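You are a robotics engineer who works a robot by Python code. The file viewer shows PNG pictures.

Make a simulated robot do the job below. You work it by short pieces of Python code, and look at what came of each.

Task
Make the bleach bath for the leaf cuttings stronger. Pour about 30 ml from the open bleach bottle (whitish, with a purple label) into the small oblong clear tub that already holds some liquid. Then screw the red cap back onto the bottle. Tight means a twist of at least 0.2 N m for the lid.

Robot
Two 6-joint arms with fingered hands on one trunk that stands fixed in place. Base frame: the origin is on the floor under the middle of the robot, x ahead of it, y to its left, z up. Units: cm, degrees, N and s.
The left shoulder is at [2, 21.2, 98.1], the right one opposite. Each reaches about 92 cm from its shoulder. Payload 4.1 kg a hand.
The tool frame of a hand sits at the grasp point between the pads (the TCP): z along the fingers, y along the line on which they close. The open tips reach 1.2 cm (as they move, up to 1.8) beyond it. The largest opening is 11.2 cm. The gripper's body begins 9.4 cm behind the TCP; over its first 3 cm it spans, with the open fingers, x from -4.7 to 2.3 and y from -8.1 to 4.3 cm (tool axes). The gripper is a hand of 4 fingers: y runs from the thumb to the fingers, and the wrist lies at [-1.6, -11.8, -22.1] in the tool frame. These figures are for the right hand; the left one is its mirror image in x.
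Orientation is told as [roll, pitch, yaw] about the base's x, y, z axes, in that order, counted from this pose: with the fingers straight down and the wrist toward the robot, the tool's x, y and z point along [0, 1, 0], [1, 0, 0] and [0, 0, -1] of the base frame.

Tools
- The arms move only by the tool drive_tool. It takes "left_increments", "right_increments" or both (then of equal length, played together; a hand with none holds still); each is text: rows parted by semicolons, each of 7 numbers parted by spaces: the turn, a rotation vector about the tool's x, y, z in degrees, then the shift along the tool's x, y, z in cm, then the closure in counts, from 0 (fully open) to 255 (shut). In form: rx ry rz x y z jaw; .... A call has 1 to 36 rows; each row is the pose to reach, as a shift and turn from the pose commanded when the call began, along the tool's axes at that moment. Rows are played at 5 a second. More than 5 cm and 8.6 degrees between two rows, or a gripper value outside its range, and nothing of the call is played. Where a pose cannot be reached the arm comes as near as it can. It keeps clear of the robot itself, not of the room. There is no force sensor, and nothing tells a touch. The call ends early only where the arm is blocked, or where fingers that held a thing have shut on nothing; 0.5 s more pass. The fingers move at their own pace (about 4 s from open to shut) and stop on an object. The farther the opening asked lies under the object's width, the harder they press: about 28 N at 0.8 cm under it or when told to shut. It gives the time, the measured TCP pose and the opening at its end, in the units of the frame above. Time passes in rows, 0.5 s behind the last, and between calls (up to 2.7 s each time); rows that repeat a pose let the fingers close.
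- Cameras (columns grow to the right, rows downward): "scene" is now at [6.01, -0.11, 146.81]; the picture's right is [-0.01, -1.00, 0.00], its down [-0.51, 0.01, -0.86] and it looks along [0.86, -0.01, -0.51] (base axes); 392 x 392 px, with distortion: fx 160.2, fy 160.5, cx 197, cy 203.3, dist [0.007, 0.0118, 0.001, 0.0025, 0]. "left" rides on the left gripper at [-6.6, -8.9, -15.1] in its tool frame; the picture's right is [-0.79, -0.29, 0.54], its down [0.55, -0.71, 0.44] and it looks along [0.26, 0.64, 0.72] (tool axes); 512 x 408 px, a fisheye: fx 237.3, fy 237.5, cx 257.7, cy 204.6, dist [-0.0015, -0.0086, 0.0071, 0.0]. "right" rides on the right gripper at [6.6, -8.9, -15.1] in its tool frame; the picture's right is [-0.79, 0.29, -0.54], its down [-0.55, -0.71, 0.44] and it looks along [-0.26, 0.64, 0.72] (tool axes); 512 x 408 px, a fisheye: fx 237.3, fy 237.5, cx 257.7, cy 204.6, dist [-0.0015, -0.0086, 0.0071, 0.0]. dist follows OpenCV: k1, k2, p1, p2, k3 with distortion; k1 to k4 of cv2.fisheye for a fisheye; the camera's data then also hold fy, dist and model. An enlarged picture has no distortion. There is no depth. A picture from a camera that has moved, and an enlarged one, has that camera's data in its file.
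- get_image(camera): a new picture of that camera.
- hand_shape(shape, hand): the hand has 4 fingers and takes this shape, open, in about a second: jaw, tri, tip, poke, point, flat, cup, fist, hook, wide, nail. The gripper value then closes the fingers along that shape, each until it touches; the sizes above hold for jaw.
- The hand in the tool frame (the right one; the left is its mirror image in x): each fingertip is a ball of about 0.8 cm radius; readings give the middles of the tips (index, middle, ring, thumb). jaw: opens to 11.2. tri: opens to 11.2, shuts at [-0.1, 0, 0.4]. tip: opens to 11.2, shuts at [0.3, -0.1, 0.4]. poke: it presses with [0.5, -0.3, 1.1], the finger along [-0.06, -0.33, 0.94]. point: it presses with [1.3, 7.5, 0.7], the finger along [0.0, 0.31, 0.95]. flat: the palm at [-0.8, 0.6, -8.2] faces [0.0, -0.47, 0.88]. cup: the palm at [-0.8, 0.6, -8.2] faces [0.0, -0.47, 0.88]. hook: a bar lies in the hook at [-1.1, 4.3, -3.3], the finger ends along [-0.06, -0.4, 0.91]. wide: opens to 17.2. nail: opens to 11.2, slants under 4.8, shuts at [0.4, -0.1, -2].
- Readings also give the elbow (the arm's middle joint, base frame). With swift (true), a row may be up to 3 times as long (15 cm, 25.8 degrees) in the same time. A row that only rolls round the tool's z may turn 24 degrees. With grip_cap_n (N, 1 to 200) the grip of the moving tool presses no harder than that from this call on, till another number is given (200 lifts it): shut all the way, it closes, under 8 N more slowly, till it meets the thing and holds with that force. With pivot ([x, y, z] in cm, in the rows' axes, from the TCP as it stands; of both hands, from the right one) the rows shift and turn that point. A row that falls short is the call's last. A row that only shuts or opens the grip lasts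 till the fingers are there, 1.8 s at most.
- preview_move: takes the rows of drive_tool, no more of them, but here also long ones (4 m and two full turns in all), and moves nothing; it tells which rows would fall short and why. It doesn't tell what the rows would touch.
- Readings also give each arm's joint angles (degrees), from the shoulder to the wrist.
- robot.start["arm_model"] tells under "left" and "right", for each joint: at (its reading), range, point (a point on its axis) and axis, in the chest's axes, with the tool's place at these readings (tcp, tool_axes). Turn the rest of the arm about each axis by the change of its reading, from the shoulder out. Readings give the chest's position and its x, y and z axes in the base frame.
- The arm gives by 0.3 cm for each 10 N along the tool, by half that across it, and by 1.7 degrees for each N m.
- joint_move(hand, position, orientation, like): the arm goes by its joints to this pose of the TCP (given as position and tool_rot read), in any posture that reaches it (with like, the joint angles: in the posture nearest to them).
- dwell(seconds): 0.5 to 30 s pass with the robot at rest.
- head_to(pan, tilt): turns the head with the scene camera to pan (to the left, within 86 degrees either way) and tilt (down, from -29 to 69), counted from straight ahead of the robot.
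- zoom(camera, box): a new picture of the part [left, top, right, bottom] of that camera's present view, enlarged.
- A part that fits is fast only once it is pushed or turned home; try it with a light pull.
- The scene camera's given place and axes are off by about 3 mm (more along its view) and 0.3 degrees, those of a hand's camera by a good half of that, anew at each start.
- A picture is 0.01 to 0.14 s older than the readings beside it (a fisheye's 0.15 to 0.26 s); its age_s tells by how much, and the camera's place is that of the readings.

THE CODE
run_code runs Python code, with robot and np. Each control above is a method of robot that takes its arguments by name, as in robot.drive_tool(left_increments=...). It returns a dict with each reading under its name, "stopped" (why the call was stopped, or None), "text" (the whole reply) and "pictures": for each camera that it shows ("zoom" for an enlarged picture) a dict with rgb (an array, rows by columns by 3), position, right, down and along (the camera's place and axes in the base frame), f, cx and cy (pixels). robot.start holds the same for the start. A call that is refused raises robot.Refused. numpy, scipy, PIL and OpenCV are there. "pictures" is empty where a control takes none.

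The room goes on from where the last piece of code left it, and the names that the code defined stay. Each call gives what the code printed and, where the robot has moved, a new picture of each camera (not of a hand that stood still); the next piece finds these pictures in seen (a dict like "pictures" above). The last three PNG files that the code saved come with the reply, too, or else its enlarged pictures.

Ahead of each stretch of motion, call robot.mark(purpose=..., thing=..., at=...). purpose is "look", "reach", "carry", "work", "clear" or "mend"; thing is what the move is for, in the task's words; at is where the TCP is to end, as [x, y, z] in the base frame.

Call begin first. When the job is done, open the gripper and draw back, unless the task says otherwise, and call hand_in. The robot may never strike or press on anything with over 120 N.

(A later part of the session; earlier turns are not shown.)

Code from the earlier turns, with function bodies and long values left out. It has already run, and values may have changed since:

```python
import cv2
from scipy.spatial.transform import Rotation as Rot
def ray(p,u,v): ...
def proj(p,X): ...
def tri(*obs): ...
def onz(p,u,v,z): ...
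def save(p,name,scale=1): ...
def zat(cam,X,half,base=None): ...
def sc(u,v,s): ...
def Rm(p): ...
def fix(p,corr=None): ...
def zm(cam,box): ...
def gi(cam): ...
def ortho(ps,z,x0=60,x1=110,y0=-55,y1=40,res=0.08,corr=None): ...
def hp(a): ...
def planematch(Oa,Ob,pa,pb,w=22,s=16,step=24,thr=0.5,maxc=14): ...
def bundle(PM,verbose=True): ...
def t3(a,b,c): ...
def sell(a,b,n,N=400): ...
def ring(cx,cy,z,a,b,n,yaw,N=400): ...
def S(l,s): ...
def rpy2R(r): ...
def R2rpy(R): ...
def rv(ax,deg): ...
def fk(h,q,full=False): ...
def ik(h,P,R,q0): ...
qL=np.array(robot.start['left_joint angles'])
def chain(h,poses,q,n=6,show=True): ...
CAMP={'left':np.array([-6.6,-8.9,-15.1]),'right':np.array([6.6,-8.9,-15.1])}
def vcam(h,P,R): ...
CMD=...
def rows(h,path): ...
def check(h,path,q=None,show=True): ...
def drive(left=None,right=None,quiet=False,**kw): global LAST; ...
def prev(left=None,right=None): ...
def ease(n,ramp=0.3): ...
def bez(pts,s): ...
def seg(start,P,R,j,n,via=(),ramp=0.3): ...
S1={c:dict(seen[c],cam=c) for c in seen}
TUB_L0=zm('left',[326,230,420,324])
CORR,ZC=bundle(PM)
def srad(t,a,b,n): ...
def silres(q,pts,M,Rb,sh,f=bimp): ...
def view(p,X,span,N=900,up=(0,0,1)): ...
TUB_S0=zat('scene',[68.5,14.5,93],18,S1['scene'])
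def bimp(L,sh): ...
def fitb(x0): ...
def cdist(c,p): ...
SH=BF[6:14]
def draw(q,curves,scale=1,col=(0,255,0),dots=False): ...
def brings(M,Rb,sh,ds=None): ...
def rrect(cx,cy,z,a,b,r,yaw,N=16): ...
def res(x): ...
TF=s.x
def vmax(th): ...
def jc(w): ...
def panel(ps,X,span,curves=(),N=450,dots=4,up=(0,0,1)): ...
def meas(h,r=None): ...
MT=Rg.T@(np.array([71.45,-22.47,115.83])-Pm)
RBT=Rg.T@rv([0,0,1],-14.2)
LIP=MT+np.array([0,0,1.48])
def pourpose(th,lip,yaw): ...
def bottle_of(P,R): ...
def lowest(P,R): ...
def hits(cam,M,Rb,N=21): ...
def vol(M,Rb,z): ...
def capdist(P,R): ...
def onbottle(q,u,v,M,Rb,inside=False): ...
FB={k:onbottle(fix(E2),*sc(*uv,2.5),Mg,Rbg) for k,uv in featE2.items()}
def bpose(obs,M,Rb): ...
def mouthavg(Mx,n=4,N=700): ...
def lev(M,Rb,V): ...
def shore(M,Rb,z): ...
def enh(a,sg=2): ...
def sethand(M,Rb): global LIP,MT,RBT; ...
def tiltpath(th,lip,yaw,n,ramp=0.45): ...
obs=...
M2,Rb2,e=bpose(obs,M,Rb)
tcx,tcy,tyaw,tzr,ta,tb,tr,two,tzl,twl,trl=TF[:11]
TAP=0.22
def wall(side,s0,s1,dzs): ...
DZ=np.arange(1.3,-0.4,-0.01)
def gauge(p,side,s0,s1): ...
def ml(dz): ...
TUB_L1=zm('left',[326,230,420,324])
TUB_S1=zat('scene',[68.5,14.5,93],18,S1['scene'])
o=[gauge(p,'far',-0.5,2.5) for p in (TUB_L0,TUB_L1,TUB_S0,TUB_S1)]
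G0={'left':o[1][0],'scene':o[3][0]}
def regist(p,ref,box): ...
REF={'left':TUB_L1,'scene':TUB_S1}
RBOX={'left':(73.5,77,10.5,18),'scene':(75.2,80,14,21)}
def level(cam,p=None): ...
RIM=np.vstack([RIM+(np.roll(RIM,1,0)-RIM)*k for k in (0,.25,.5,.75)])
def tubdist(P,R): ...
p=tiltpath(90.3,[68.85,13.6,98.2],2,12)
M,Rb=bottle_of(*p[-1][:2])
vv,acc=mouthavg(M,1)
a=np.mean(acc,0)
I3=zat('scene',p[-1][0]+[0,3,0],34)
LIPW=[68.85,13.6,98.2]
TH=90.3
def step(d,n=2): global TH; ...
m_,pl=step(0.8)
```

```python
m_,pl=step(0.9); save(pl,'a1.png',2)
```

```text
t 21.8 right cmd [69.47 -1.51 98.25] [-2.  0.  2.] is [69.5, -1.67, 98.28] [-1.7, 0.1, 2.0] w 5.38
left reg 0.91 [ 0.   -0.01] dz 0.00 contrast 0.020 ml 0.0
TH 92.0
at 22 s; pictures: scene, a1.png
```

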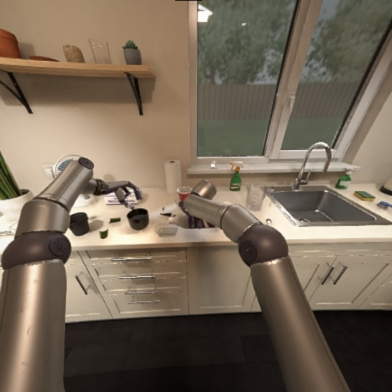

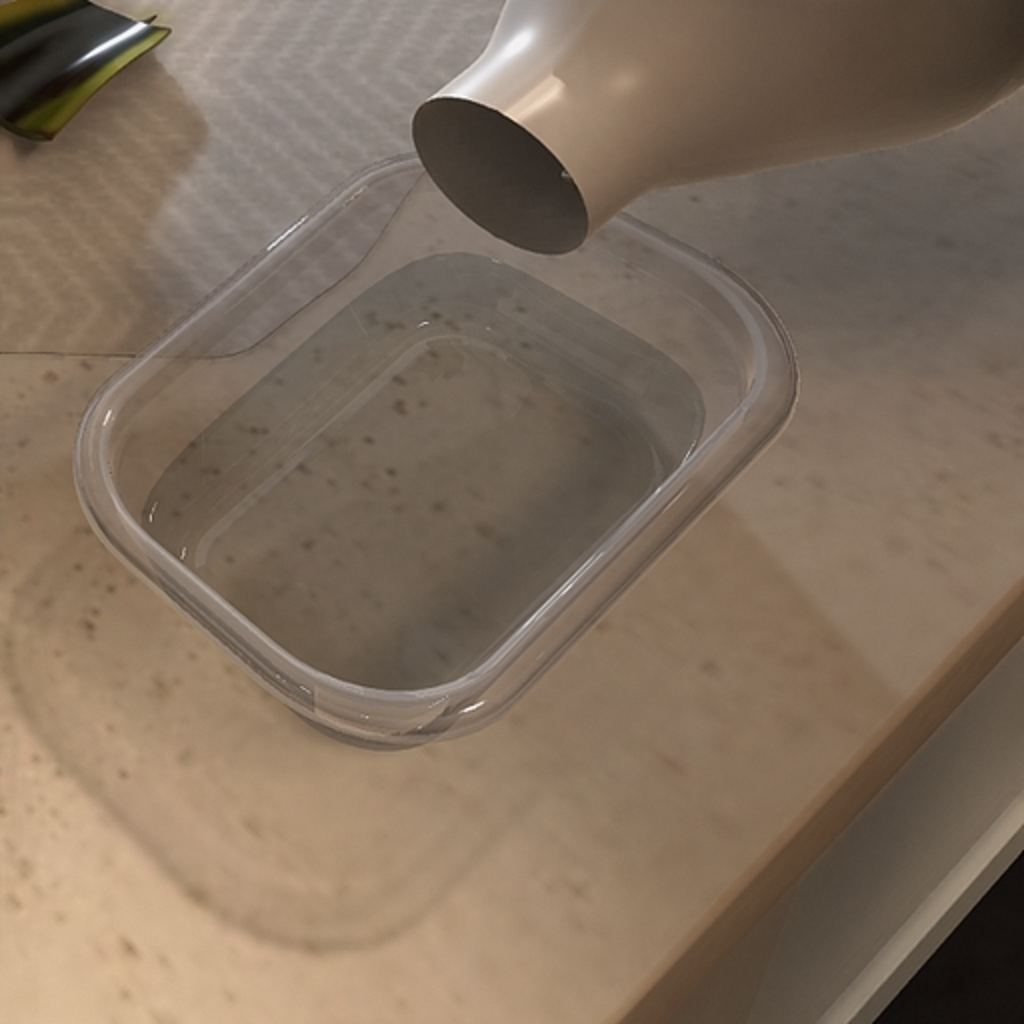

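```python
m_,pl=step(0.9); save(pl,'a1.png',2)
```

```text
t 23.0 right cmd [69.47 -1.51 98.49] [-2.9  0.   2. ] is [69.52, -1.58, 98.41] [-2.7, 0.2, 1.8] w 5.38
left reg 0.91 [ 0. -0.] dz -0.01 contrast 0.019 ml -0.5
TH 92.9
at 24 s; pictures: scene, a1.png
```

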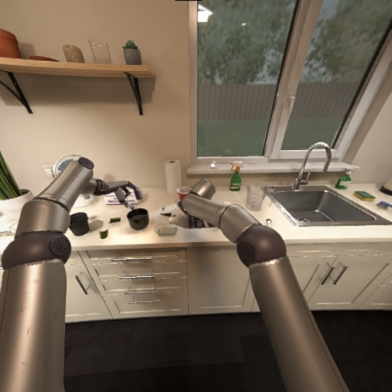

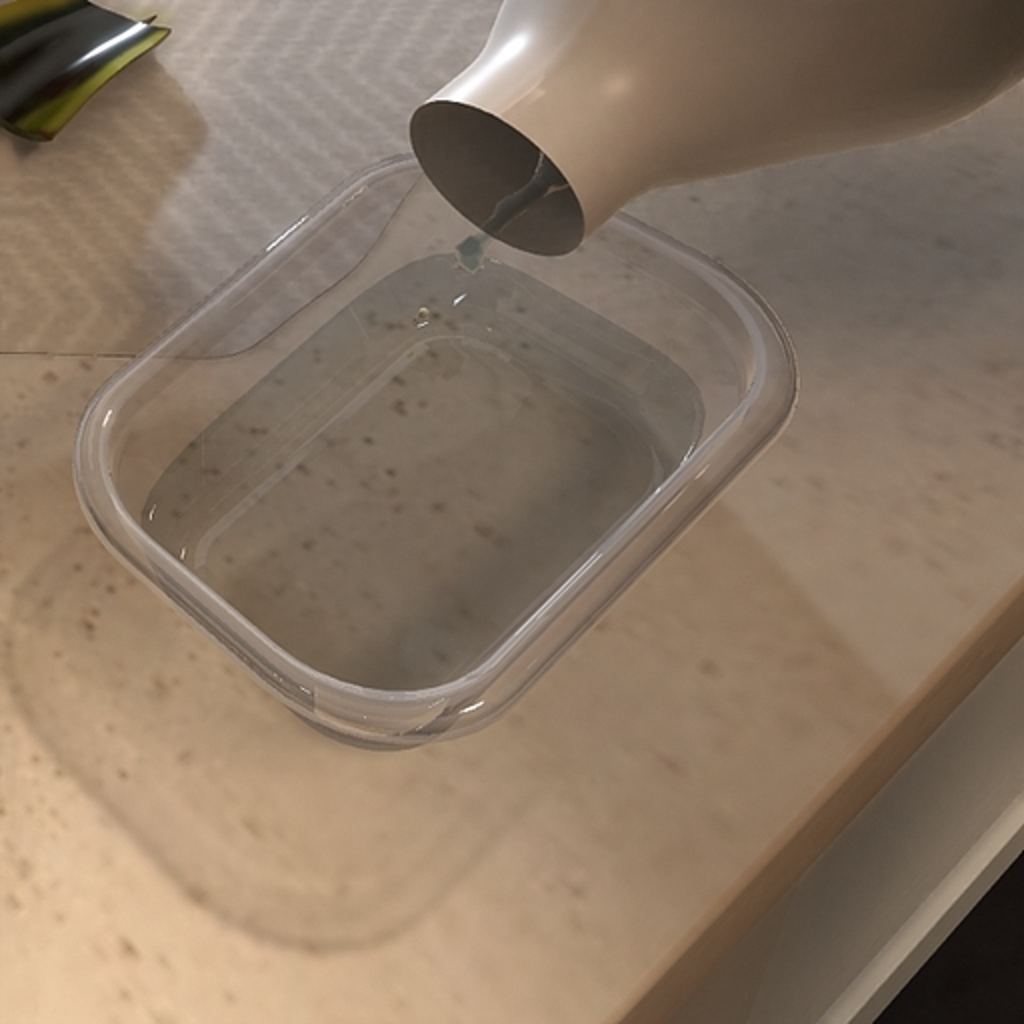

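```python
m_,pl=level('left'); save(pl,'a1.png',2)
r=robot.dwell(seconds=1.0); print(r['time_s'])
m_,pl=level('left'); save(pl,'a2.png',2)
```

```text
left reg 0.92 [ 0. -0.] dz -0.08 contrast 0.024 ml -4.3
28.8
left reg 0.91 [ 0. -0.] dz -0.04 contrast 0.024 ml -2.1
at 29 s; pictures: scene, a1.png, a2.png
```

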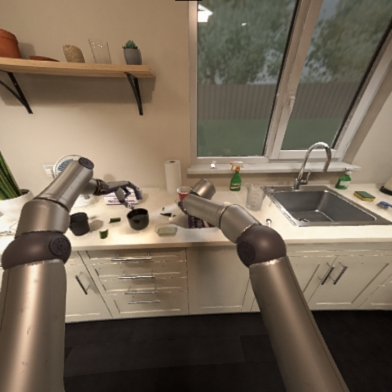

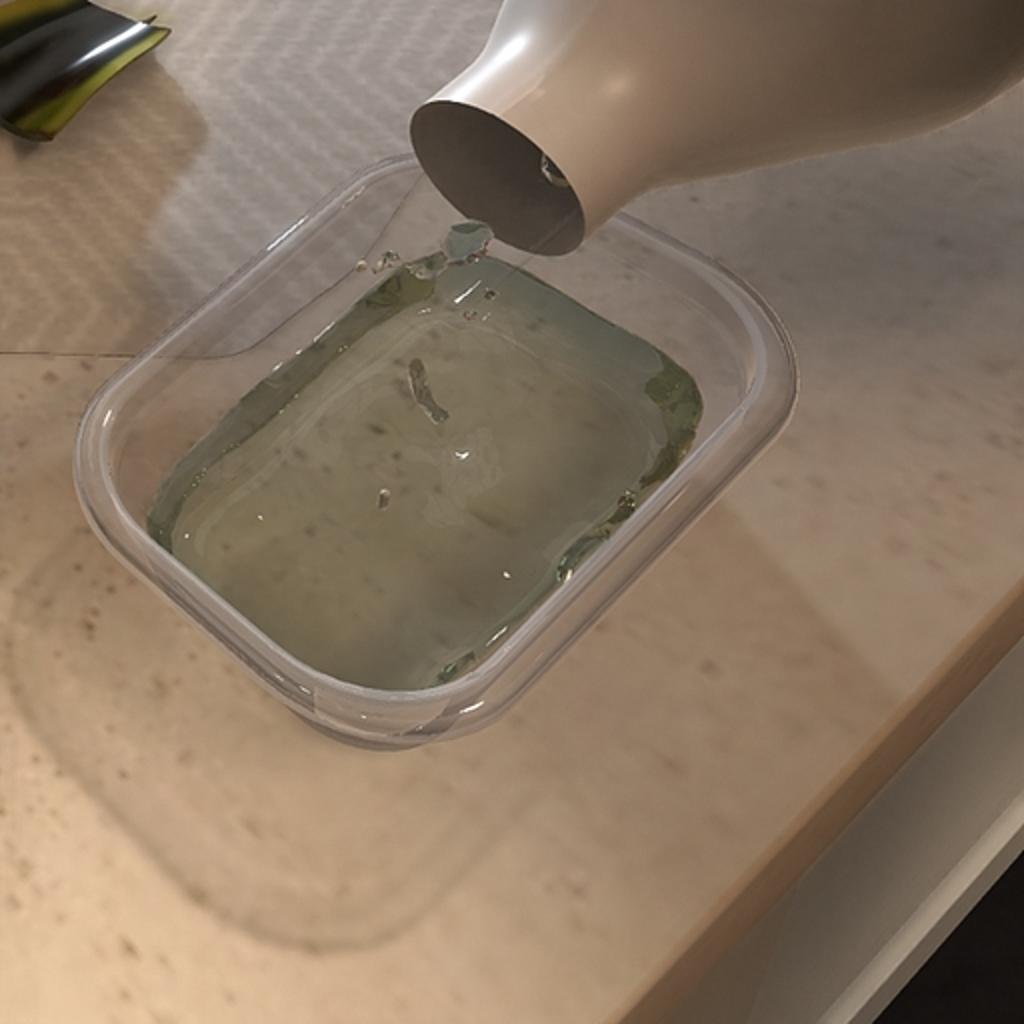

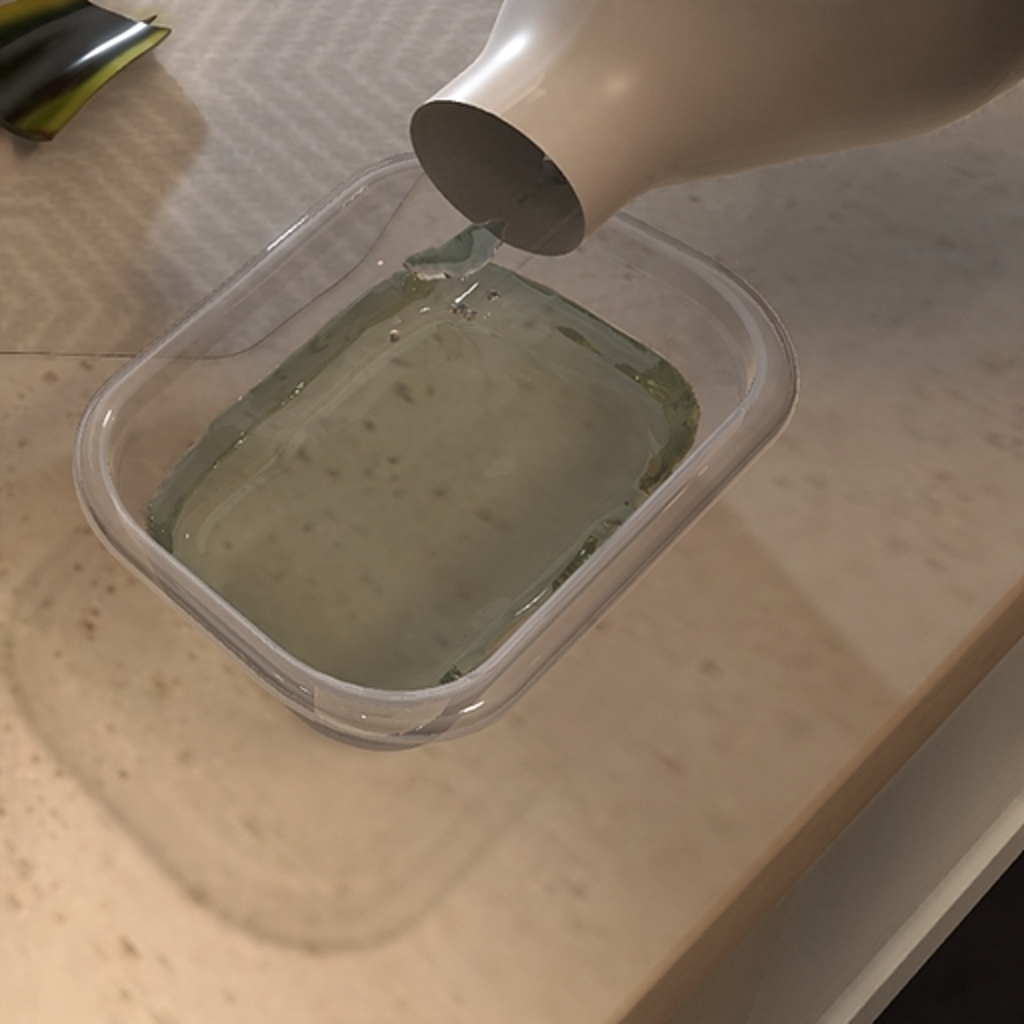

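```python
PL=[pl]
m_,pl=level('left'); save(pl,'a1.png',2); PL.append(pl)
m_,ps=level('scene'); PS=[ps]
cs=[rrect(tcx,tcy,tzl,ta-twl,tb-twl,trl,tyaw)]
save(draw(view(ps,[68.5,14.5,93.5],15),cs,1,dots=3),'a2.png')
pr=zm('right',[20,110,140,230]); save(draw(view(pr,[68.9,15.1,93.5],14),cs,1,dots=3),'a3.png')
```

```text
left reg 0.91 [0. 0.] dz -0.01 contrast 0.022 ml -0.5
scene reg 0.64 [0.   0.01] dz 0.13 contrast 0.029 ml 7.0
at 34 s; pictures: a1.png, a2.png, a3.png
```

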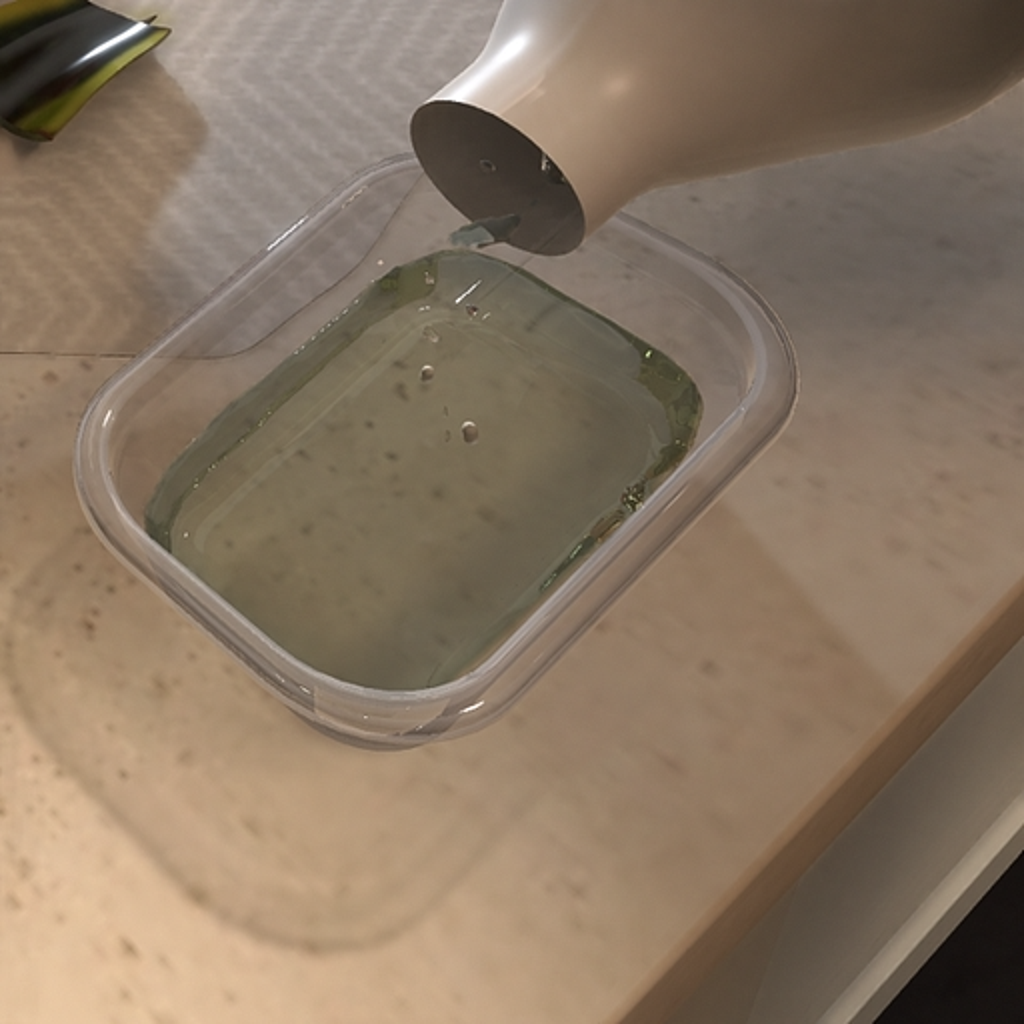

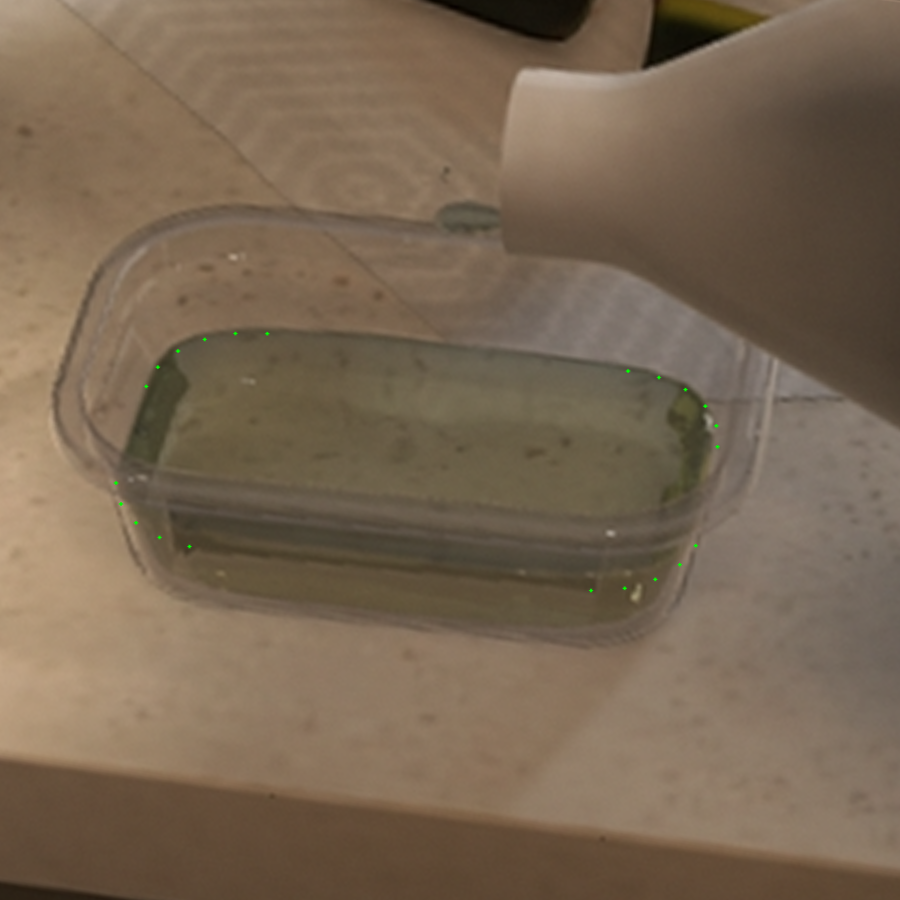

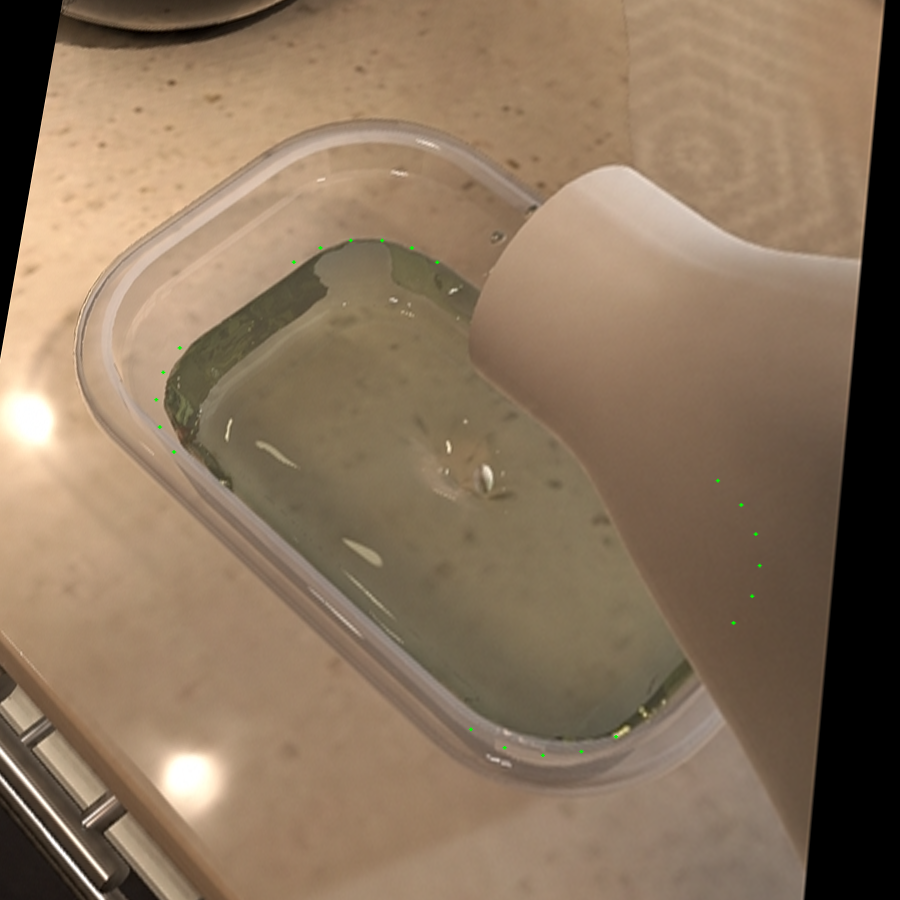

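```python
LOG=[]
TH+=0.55; drive(right=tiltpath(TH,LIPW,2,2)); extra=False
for k in range(40):
    cam='scene' if k%2==0 else 'left'
    m_,pp=level(cam); (PS if cam=='scene' else PL).append(pp)
    est=m_+(7.5 if cam=='left' else 0); LOG.append(est)
    rate=(LOG[-1]-LOG[-3])/2 if len(LOG)>2 else (est-9)/(len(LOG)+0.5)
    sm=est if len(LOG)<2 else 0.5*(LOG[-1]+LOG[-2]+rate)
    if sm+1.2*max(rate,0)>=28: break
    if k==5 and sm<19 and not extra:
        TH+=0.35; drive(right=tiltpath(TH,LIPW,2,2)); extra=True
THP=TH; TH=88.5
r=drive(right=tiltpath(TH,[68.85,13.6,98.6],2,4)); print(np.array(LOG))
m_,pl=level('left'); save(pl,'a1.png',2)
m_,ps=level('scene'); save(draw(view(ps,[68.5,14.5,93.5],15),cs,1,dots=3),'a2.png')
save(PL[len(PL)//2],'a3.png',2)
```

```text
t 38.1 right cmd [69.47 -1.51 98.63] [-3.45  0.    2.  ] is [69.49, -1.54, 98.7] [-3.3, 0.2, 1.8] w 5.38
scene reg 0.53 [0.   0.01] dz 0.18 contrast 0.024 ml 9.8
left reg 0.90 [ 0. -0.] dz 0.09 contrast 0.021 ml 4.9
scene reg 0.50 [-0.01  0.01] dz 0.29 contrast 0.017 ml 15.8
left reg 0.91 [ 0. -0.] dz 0.06 contrast 0.027 ml 3.2
scene reg 0.68 [-0.    0.01] dz 0.23 contrast 0.025 ml 12.5
left reg 0.90 [ 0.   -0.01] dz 0.12 contrast 0.019 ml 6.5
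t 41.3 right cmd [69.47 -1.5  98.72] [-3.8  0.   2. ] is [69.61, -1.42, 98.71] [-3.8, 0.2, 1.9] w 5.38
scene reg 0.61 [-0.01 -0.  ] dz 0.35 contrast 0.023 ml 19.2
left reg 0.89 [ 0.01 -0.01] dz 0.07 contrast 0.024 ml 3.8
scene reg 0.65 [0.   0.01] dz 0.30 contrast 0.020 ml 16.4
left reg 0.90 [ 0.   -0.01] dz 0.32 contrast 0.017 ml 17.5
t 44.3 right cmd [69.47 -1.49 97.72] [1.5 0.  2. ] is [69.54, -1.48, 97.61] [1.5, 0.0, 2.0] w 5.38
[ 9.77 12.36 15.83 10.73 12.51 13.99 19.17 11.27 16.39 25.  ]
left reg 0.90 [ 0.   -0.01] dz 0.28 contrast 0.015 ml 15.3
scene reg 0.63 [-0.    0.02] dz 0.61 contrast 0.015 ml 33.9
at 46 s; pictures: scene, right, a1.png, a2.png, a3.png
```

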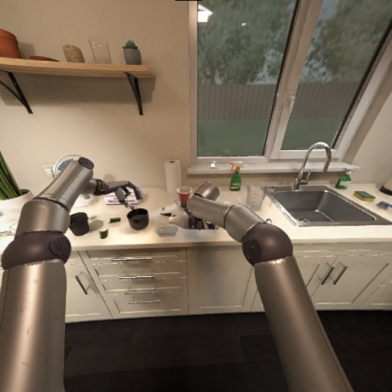

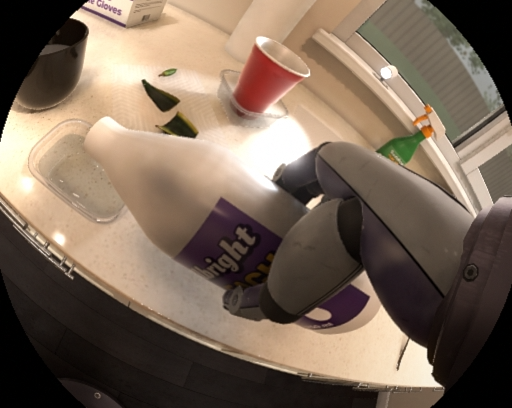

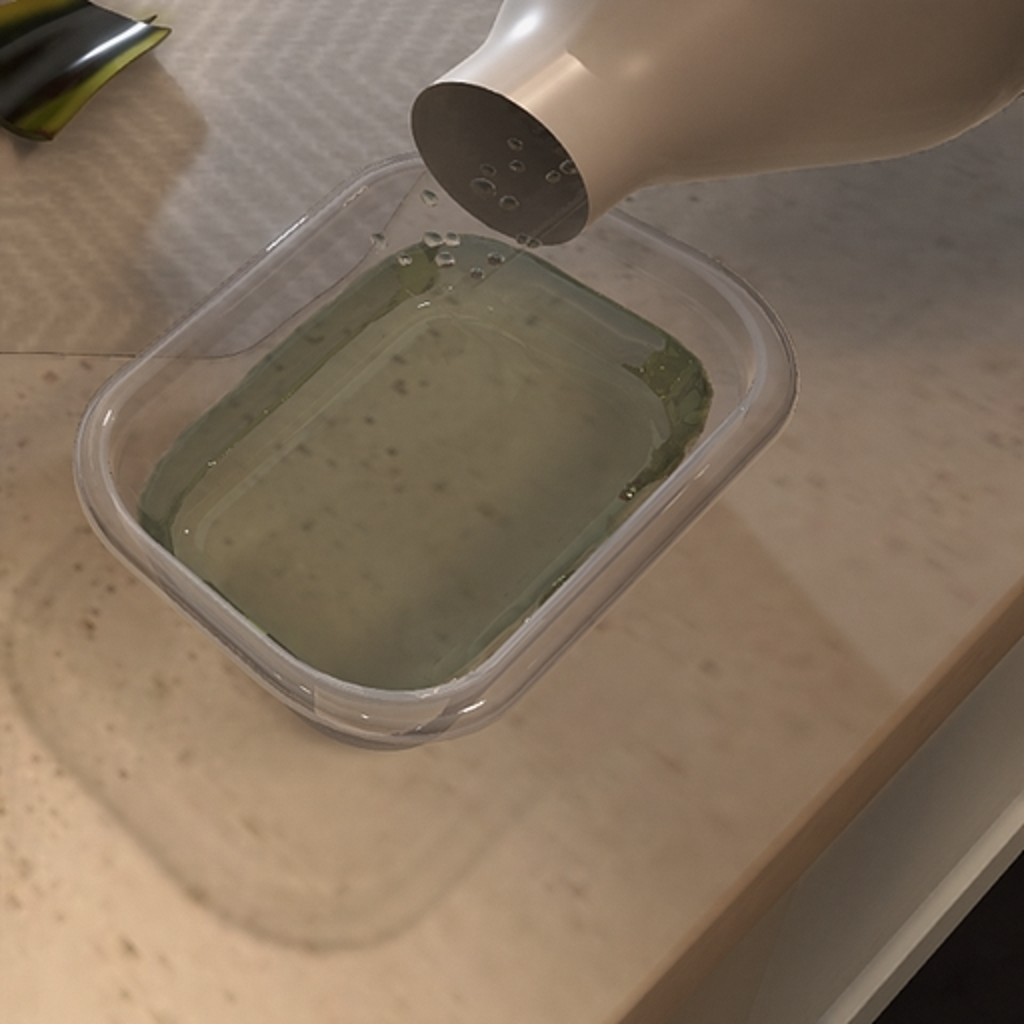

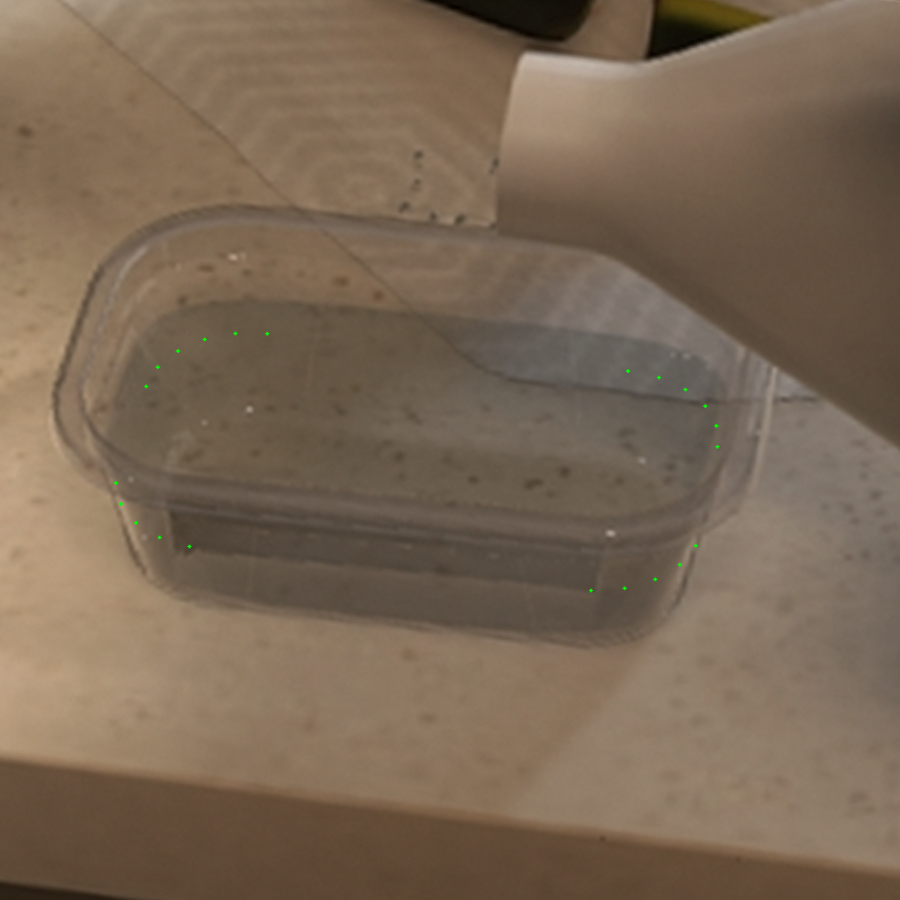

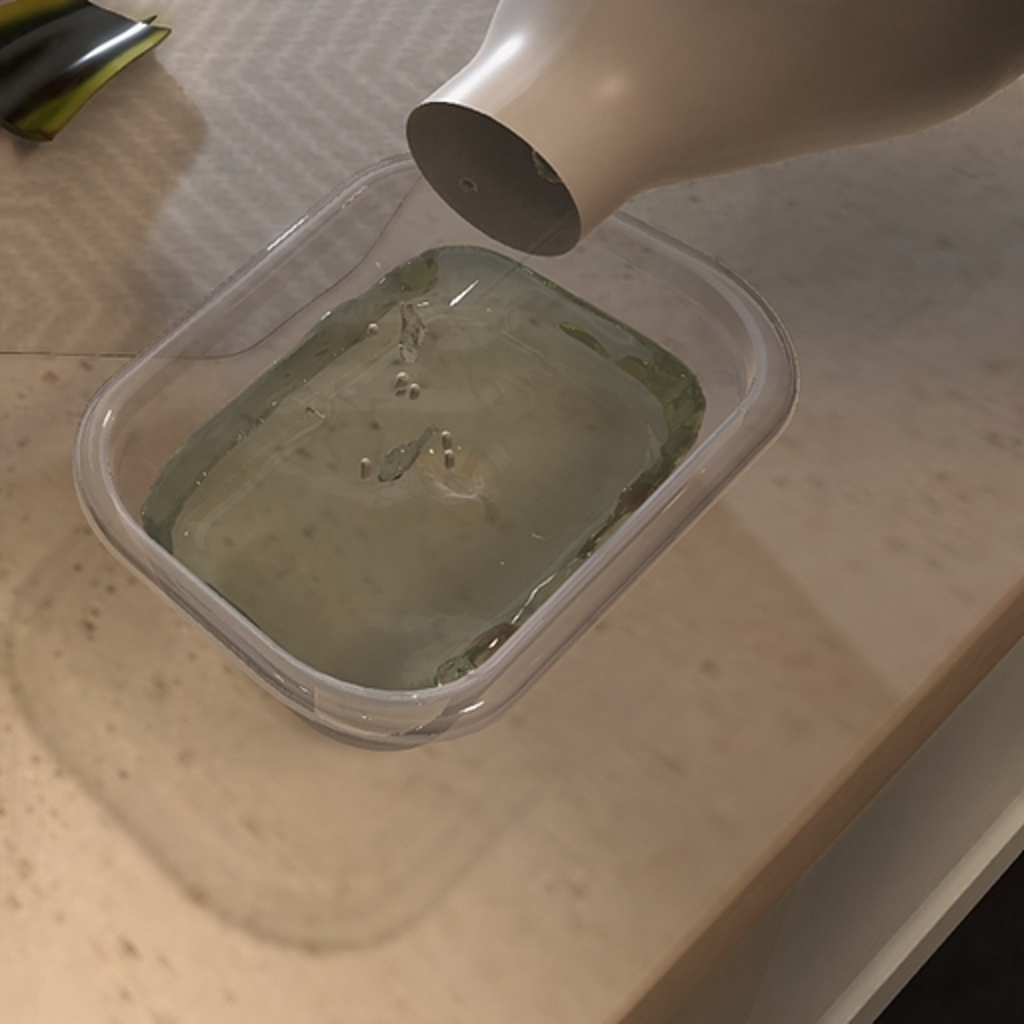

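```python
m_,pl=level('left'); m_,ps=level('scene'); TUB_L2,TUB_S2=pl,ps
ql=regist(pl,TUB_L1,RBOX['left'])[0]
print('right end',gauge(ql,'right',-1.0,0.3)[0]-gauge(TUB_L1,'right',-1.0,0.3)[0])
print('scene left end',gauge(ps,'left',-0.8,0.8)[:2],gauge(TUB_S1,'left',-0.8,0.8)[:2])
save(pl,'a1.png',2); save(TUB_L1,'a2.png',2)
pr=zm('right',[20,110,140,230]); TUB_R2=pr; VR2=view(pr,[68.9,15.1,93.5],14); save(VR2,'a3.png')
```

```text
left reg 0.90 [ 0. -0.] dz 0.59 contrast 0.019 ml 32.8
scene reg 0.64 [-0.    0.02] dz 0.61 contrast 0.015 ml 33.9
right end 0.6900000000000006
scene left end (np.float64(0.8899999999999997), np.float32(0.00908196)) (np.float64(0.07999999999999896), np.float32(0.0070888996))
at 46 s; pictures: a1.png, a2.png, a3.png
```

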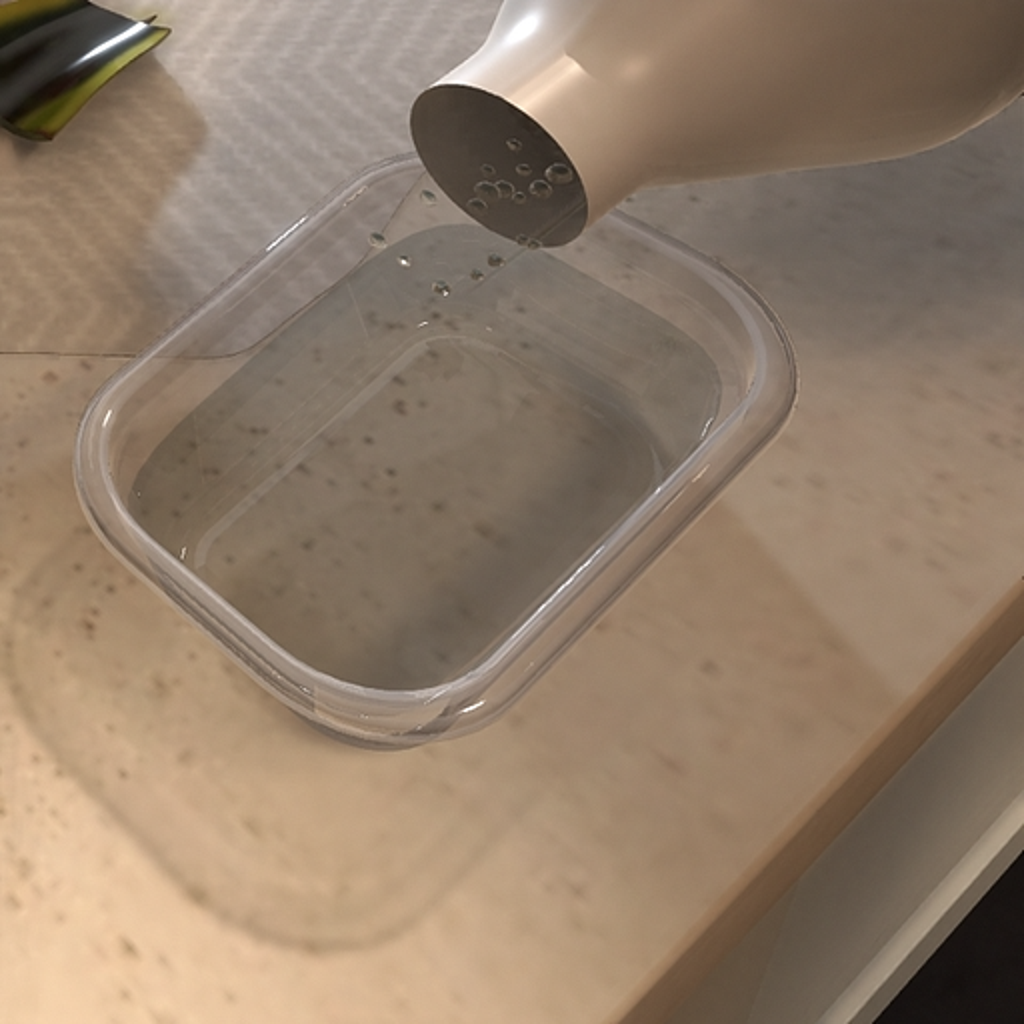

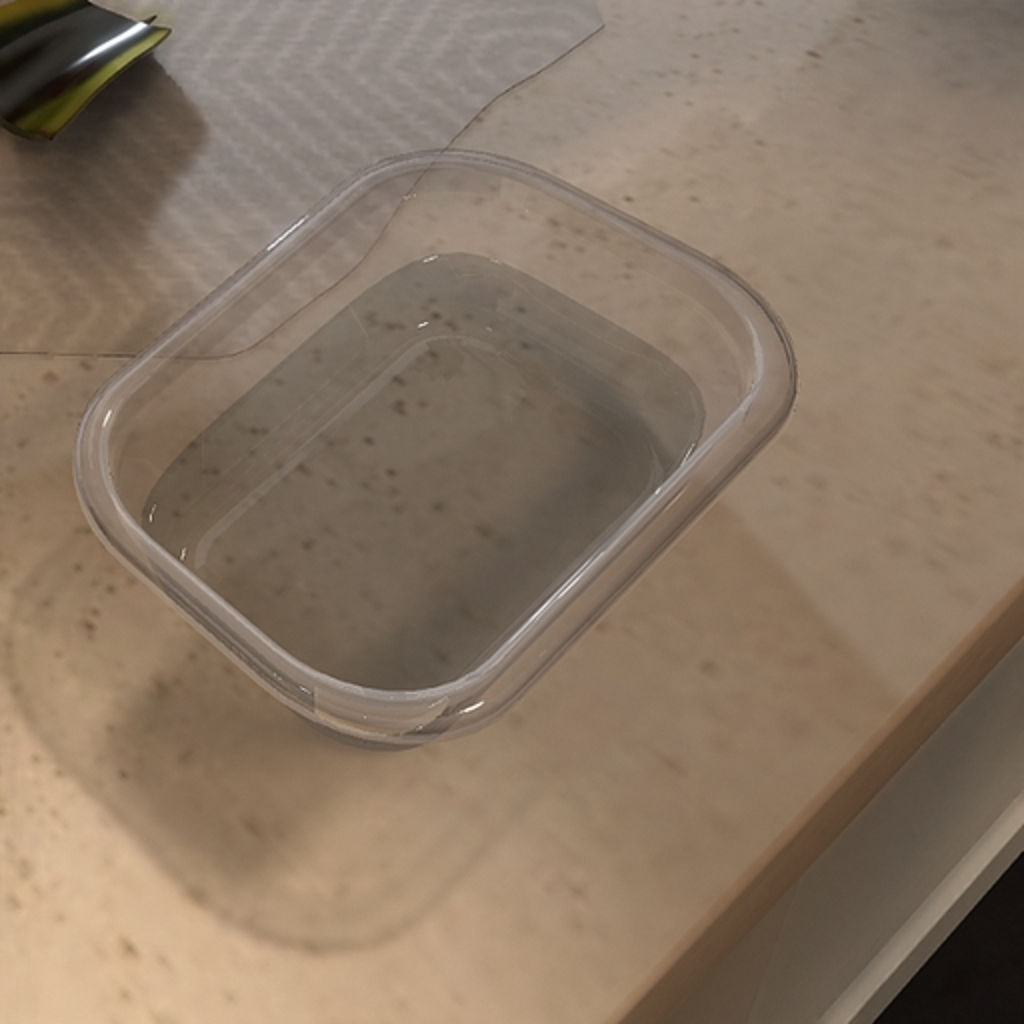

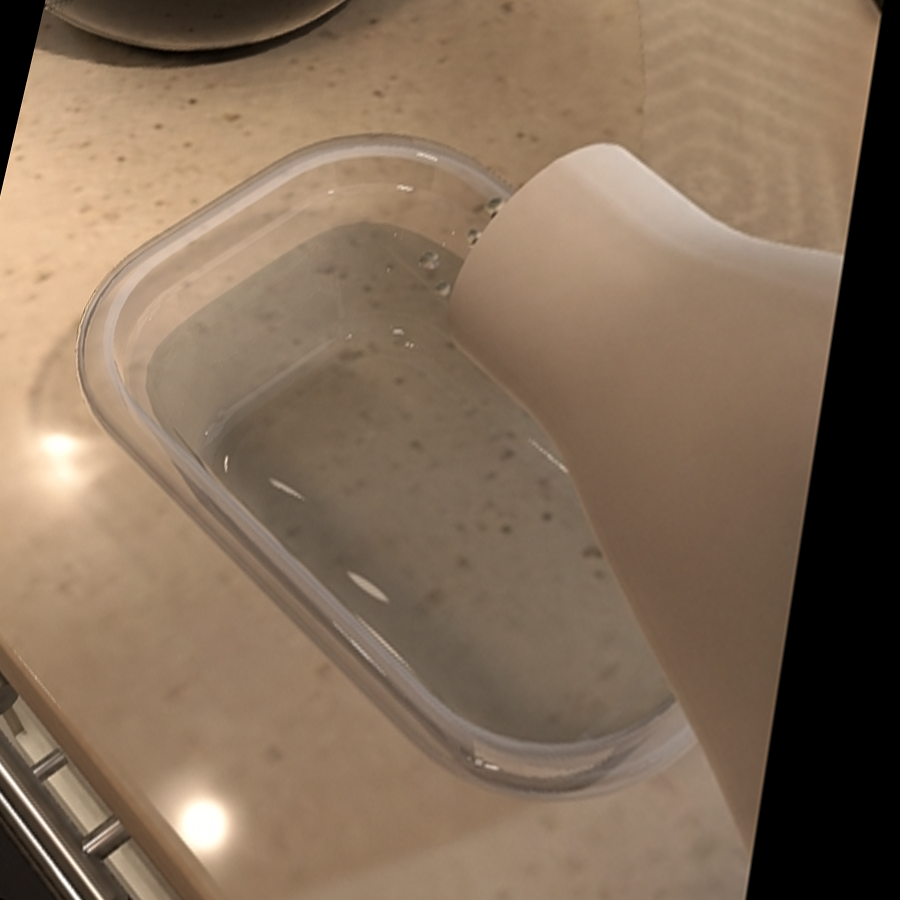

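```python
M,Rb=bottle_of(*CMD['right'][:2])
J_L=zat('left',M+[0,0.5,-0.5],22,S1['left']); J_S=zat('scene',M,16,S1['scene'])
vs,im=panel([J_L,J_S],M,6,brings(M,Rb,SH,[0]),N=700); save(im,'a1.png')
VS2=view(TUB_S2,[68.5,14.5,93.5],15)
for a in [(428,196),(377,240),(404,261),(441,289),(477,274),(496,261),(522,241),(534,243)]:
    best=sorted([(tri((fix(TUB_L2),*sc(*a,2)),(VS2,*b))+(b,)) for b in [(418,155),(417,185),(405,207),(433,217),(459,219),(494,165)]],key=lambda x:x[1][0])[:2]
    print(a,[(b,Rb.T@(X-M),e[0]) for X,e,b in best])
```

```text
(428, 196) [((494, 165), array([0.78, 1.43, 0.38]), 0.02), ((418, 155), array([0.1 , 0.59, 1.36]), 0.31)]
(377, 240) [((418, 155), array([0.78, 1.51, 1.65]), 0.02), ((417, 185), array([0.8 , 1.92, 1.53]), 0.18)]
(404, 261) [((417, 185), array([0.33, 1.74, 1.56]), 0.01), ((459, 219), array([0.74, 2.63, 0.89]), 0.01)]
(441, 289) [((405, 207), array([-0.37,  1.69,  1.64]), 0.02), ((433, 217), array([-0.13,  2.09,  1.26]), 0.1)]
(477, 274) [((433, 217), array([-0.62,  1.57,  1.11]), 0.01), ((405, 207), array([-0.85,  1.18,  1.49]), 0.09)]
(496, 261) [((417, 185), array([-0.99,  0.69,  1.36]), 0.01), ((459, 219), array([-0.64,  1.53,  0.7 ]), 0.01)]
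(522, 241) [((418, 155), array([-1.29, -0.1 ,  1.35]), 0.06), ((417, 185), array([-1.3 ,  0.28,  1.22]), 0.13)]
(534, 243) [((418, 155), array([-1.45, -0.21,  1.33]), 0.08), ((417, 185), array([-1.46,  0.17,  1.21]), 0.11)]
at 46 s; pictures: a1.png
```

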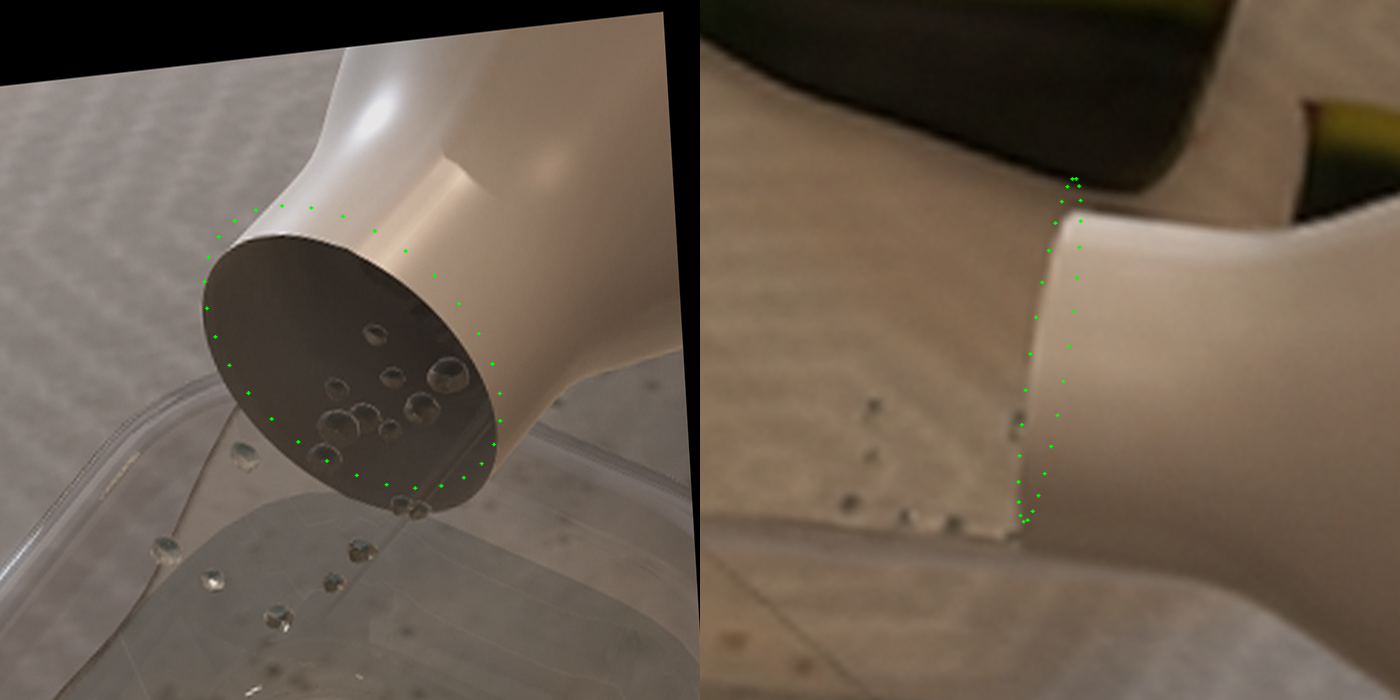

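```python
def stroke(C,psi,dy=10):
    q=chain('left',[('screw',C,rpy2R([0,-psi,-22]))],qL,n=3,show=False); out=[]; m6=abs(q[5]); mdq=0
    for sg in (1,-1):
        qq=q.copy(); y=-22
        while abs(y+22)<200:
            q2,e=ik('left',np.array(C,float),rpy2R([0,-psi,y+sg*dy]),qq)
            if e>0.05 or abs(q2[5])>111 or q2[3]<22: break
            mdq=max(mdq,np.abs(q2-qq).max()); qq=q2; y+=sg*dy; m6=min(m6,abs(qq[5]))
        out.append(y)
    return out,round(m6),round(mdq)
for C in ([44,0,112],[48,0,112],[48,4,112],[48,0,108],[50,4,108],[52,6,106],[48,-4,108],[50,4,104],[48,2,116]):
    print(C,[stroke(C,psi) for psi in (12,0,-10)])
for psi,ph,yw in ((11,0,-18),(12,0,-18),(13,0,-18),(14,0,-18),(12,-8,-8),(12,-12,-3),(10,-12,-3)):
    print(psi,ph,yw,ik('left',np.array([75.44,-11.69,93.3]),rpy2R([ph,-psi,yw]),[-31,67,0,48,-42,29,31]))
```

```text
[44, 0, 112] [([68, -122], 26, 30), ([68, -122], 45, 18), ([78, -132], 60, 14)]
[48, 0, 112] [([68, -112], 26, 31), ([68, -112], 46, 18), ([78, -112], 62, 13)]
[48, 4, 112] [([68, -112], 26, 31), ([78, -112], 46, 18), ([78, -112], 61, 14)]
[48, 0, 108] [([68, -122], 18, 41), ([78, -122], 38, 20), ([88, -132], 54, 14)]
[50, 4, 108] [([78, -112], 18, 40), ([78, -112], 39, 20), ([88, -122], 55, 14)]
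[52, 6, 106] [([78, -112], 15, 44), ([88, -112], 36, 21), ([98, -122], 52, 15)]
[48, -4, 108] [([68, -122], 19, 38), ([68, -122], 39, 20), ([78, -122], 55, 14)]
[50, 4, 104] [([78, -122], 8, 72), ([88, -122], 31, 23), ([108, -142], 47, 16)]
[48, 2, 116] [([58, -102], 34, 25), ([58, -102], 54, 16), ([68, -92], 70, 13)]
11 0 -18 (array([-31.15,  73.82,   0.  ,  35.32, -38.63,  37.19,  29.07]), np.float64(1.0074876196391461e-09))
12 0 -18 (array([-30.88,  71.65,   0.  ,  41.32, -42.91,  33.27,  33.83]), np.float64(1.741799152555209e-11))
13 0 -18 (array([-30.57,  70.  ,   0.  ,  46.15, -47.5 ,  30.02,  38.69]), np.float64(3.140155300692416e-14))
14 0 -18 (array([-30.18,  68.63,   0.  ,  50.35, -52.63,  27.18,  43.98]), np.float64(1.1661836934108497e-10))
12 -8 -8 (array([-30.16,  69.18,   0.  ,  48.52, -50.6 ,  29.86,  53.03]), np.float64(2.9061894977763536e-14))
12 -12 -3 (array([-29.61,  67.61,   0.  ,  53.39, -57.34,  27.54,  65.47]), np.float64(3.768718982061712e-12))
10 -12 -3 (array([-30.25,  70.01,   0.  ,  45.82, -47.35,  32.35,  55.55]), np.float64(2.520915464628944e-12))
at 46 s; pictures: none, as the robot has not moved
```

```python
for C in ([42,-12,110],[41,-13,110],[43,-11,111],[40,-12,112]):
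    print(C,[stroke(C,psi) for psi in (11,0)])
def balls(h,q,bottle=False):
    P,R,pts=fk(h,q,True); B=[]
    for a,b,r in ((pts[1],pts[3],7),(pts[3],pts[4],7),(pts[4],pts[5],6),(pts[5],P+R@[0,-3,-11],5.5),(P+R@[0,0,-9],P+R@[0,0,-3],6)):
        B+=[(*(a+(b-a)*s),r) for s in np.linspace(0,1,7)]
    B.append((*(P+R@CAMP[h]),3.5))
    if bottle:
        M,Rb=bottle_of(P,R); B+=[(*(M-Rb[:,2]*d),r) for d,r in ((-1,1.6),(2,2),(5,3.2),(9,4.6),(13,4.6),(17,4.6),(22,5))]
    return np.array(B)
def armgap(qa,qb,skiphand=False):
    A=balls('left',qa);B=balls('right',qb,True)
    if skiphand: A=np.delete(A,range(28,35),0)
    return (np.linalg.norm(A[:,None,:3]-B[None,:,:3],axis=2)-A[:,None,3]-B[None,:,3]).min()
def countergap(P,R):
    M,Rb=bottle_of(P,R); X=np.vstack(brings(M,Rb,SH,np.arange(0,24.6,1.53)))
    X=np.vstack([X,P+np.array([[-5.2,7,1],[-5.2,7,-8],[-5.2,-6,-8],[2.6,7,1.2]])@R.T])
    return np.hypot(np.maximum(0,62.5-X[:,0]),np.maximum(0,X[:,2]-ZC)).min()
MH=np.array([42,-12.5,108.5]); RH=rv([0,0,1],5)@RBT.T; PH=MH-RH@MT; print(PH,R2rpy(RH))
n=24; P0,Ra,_=CMD['right']; d=Rot.from_matrix(RH@Ra.T).as_rotvec(); pR=[]
sr=np.r_[ease(19,0.4),np.ones(5)]
for i,s in enumerate(ease(n,0.45)):
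    pR.append((bez([P0,P0+[0,-2,9],[54,-9,113],PH+[2,0.5,7],PH],s),Rot.from_rotvec(d*sr[i]).as_matrix()@Ra,255))
RC=rpy2R([0,-11,-18]); PPRE=np.array([73.6,-10.6,97.6])
pL=[tuple(CMD['left'])]*10+seg(CMD['left'],PPRE,RC,jc(6.6),20,via=[[68,-4,105]],ramp=0.4); pR+=[pR[-1]]*6
qa=check('left',pL); qb=check('right',pR)
print(np.array([(countergap(P,R),capdist(P,R),tubdist(P,R),armgap(qa[i+1],qb[i+1])) for i,(P,R,j) in enumerate(pR)]).T.round(1))
print(qb[::2].round(0)); prev(pL,pR)
```

```text
[42, -12, 110] [([58, -132], 24, 32), ([58, -132], 42, 19)]
[41, -13, 110] [([58, -132], 23, 32), ([58, -132], 42, 19)]
[43, -11, 111] [([58, -122], 25, 31), ([58, -122], 44, 18)]
[40, -12, 112] [([48, -132], 27, 28), ([58, -132], 45, 18)]
[ 41.9  -10.96  93.37] [88.41  0.22  6.36]
left 30 rows; max step 3.50 cm 1.6 deg; ik err 0.00; max dq 9; min|j6| 24 end [-32.  65.   0.  46. -41.  36.  33.]
right 30 rows; max step 2.62 cm 6.5 deg; ik err 0.00; max dq 14; min|j6| 34 end [ 25.  39.   0. 120.  90.  70. -80.]
[[ 3.1  3.3  3.6  3.9  4.4  4.9  5.4  5.8  6.   6.1  6.4  6.9  7.7  8.9
   9.2  9.7 10.  10.6 11.4 12.  12.4 12.6 12.7 12.8 12.8 12.8 12.8 12.8
  12.8 12.8]
 [ 1.9  2.   2.3  2.7  3.4  4.3  5.5  7.   8.8 10.7 12.8 14.9 17.  19.1
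  21.2 23.  24.6 25.8 26.7 27.3 27.7 28.  28.1 28.1 28.1 28.1 28.1 28.1
  28.1 28.1]
 [ 2.3  3.   4.2  5.6  7.4  9.4 11.6 13.7 15.9 17.9 19.9 21.7 23.2 24.7
  25.8 26.8 27.6 28.1 28.5 28.8 28.9 29.  29.1 29.1 29.1 29.1 29.1 29.1
  29.1 29.1]
 [11.  10.6 10.1  9.7 10.  10.9 12.8 15.3 18.2 21.4 24.2 25.7 26.  25.7
  24.7 23.4 21.7 19.8 18.  16.3 14.9 13.8 13.  12.6 12.5 11.   9.9  9.1
   8.5  8.3]]
[[-27.  52.   0.  64. -44.  44.  47.]
 [-27.  51.   0.  64. -41.  43.  45.]
 [-25.  48.   0.  64. -31.  40.  39.]
 [-22.  43.   0.  66. -15.  37.  30.]
 [-18.  36.   0.  72.   6.  35.  16.]
 [-12.  29.   0.  80.  31.  35.  -2.]
 [ -3.  24.   0.  90.  58.  39. -25.]
 [  7.  24.   0. 102.  78.  50. -45.]
 [ 15.  27.   0. 112.  88.  60. -60.]
 [ 20.  33.   0. 117.  91.  67. -70.]
 [ 23.  36.   0. 120.  91.  69. -76.]
 [ 25.  39.   0. 120.  90.  70. -79.]
 [ 25.  39.   0. 120.  90.  70. -80.]
 [ 25.  39.   0. 120.  90.  70. -80.]
 [ 25.  39.   0. 120.  90.  70. -80.]
 [ 25.  39.   0. 120.  90.  70. -80.]]
every row is in reach
left fingertips at the last pose, as now bent (base frame): [[76.3, -12.4, 97.9], [76.9, -10.5, 97.9], [71.6, -7.1, 101.8], [70.7, -9.7, 96.8]]
right fingertips at the last pose, as now bent (base frame): [[45.5, -10.0, 94.2], [45.5, -10.1, 92.2], [45.7, -10.5, 90.1], [38.1, -11.1, 93.4]]
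at 46 s; pictures: scene
```

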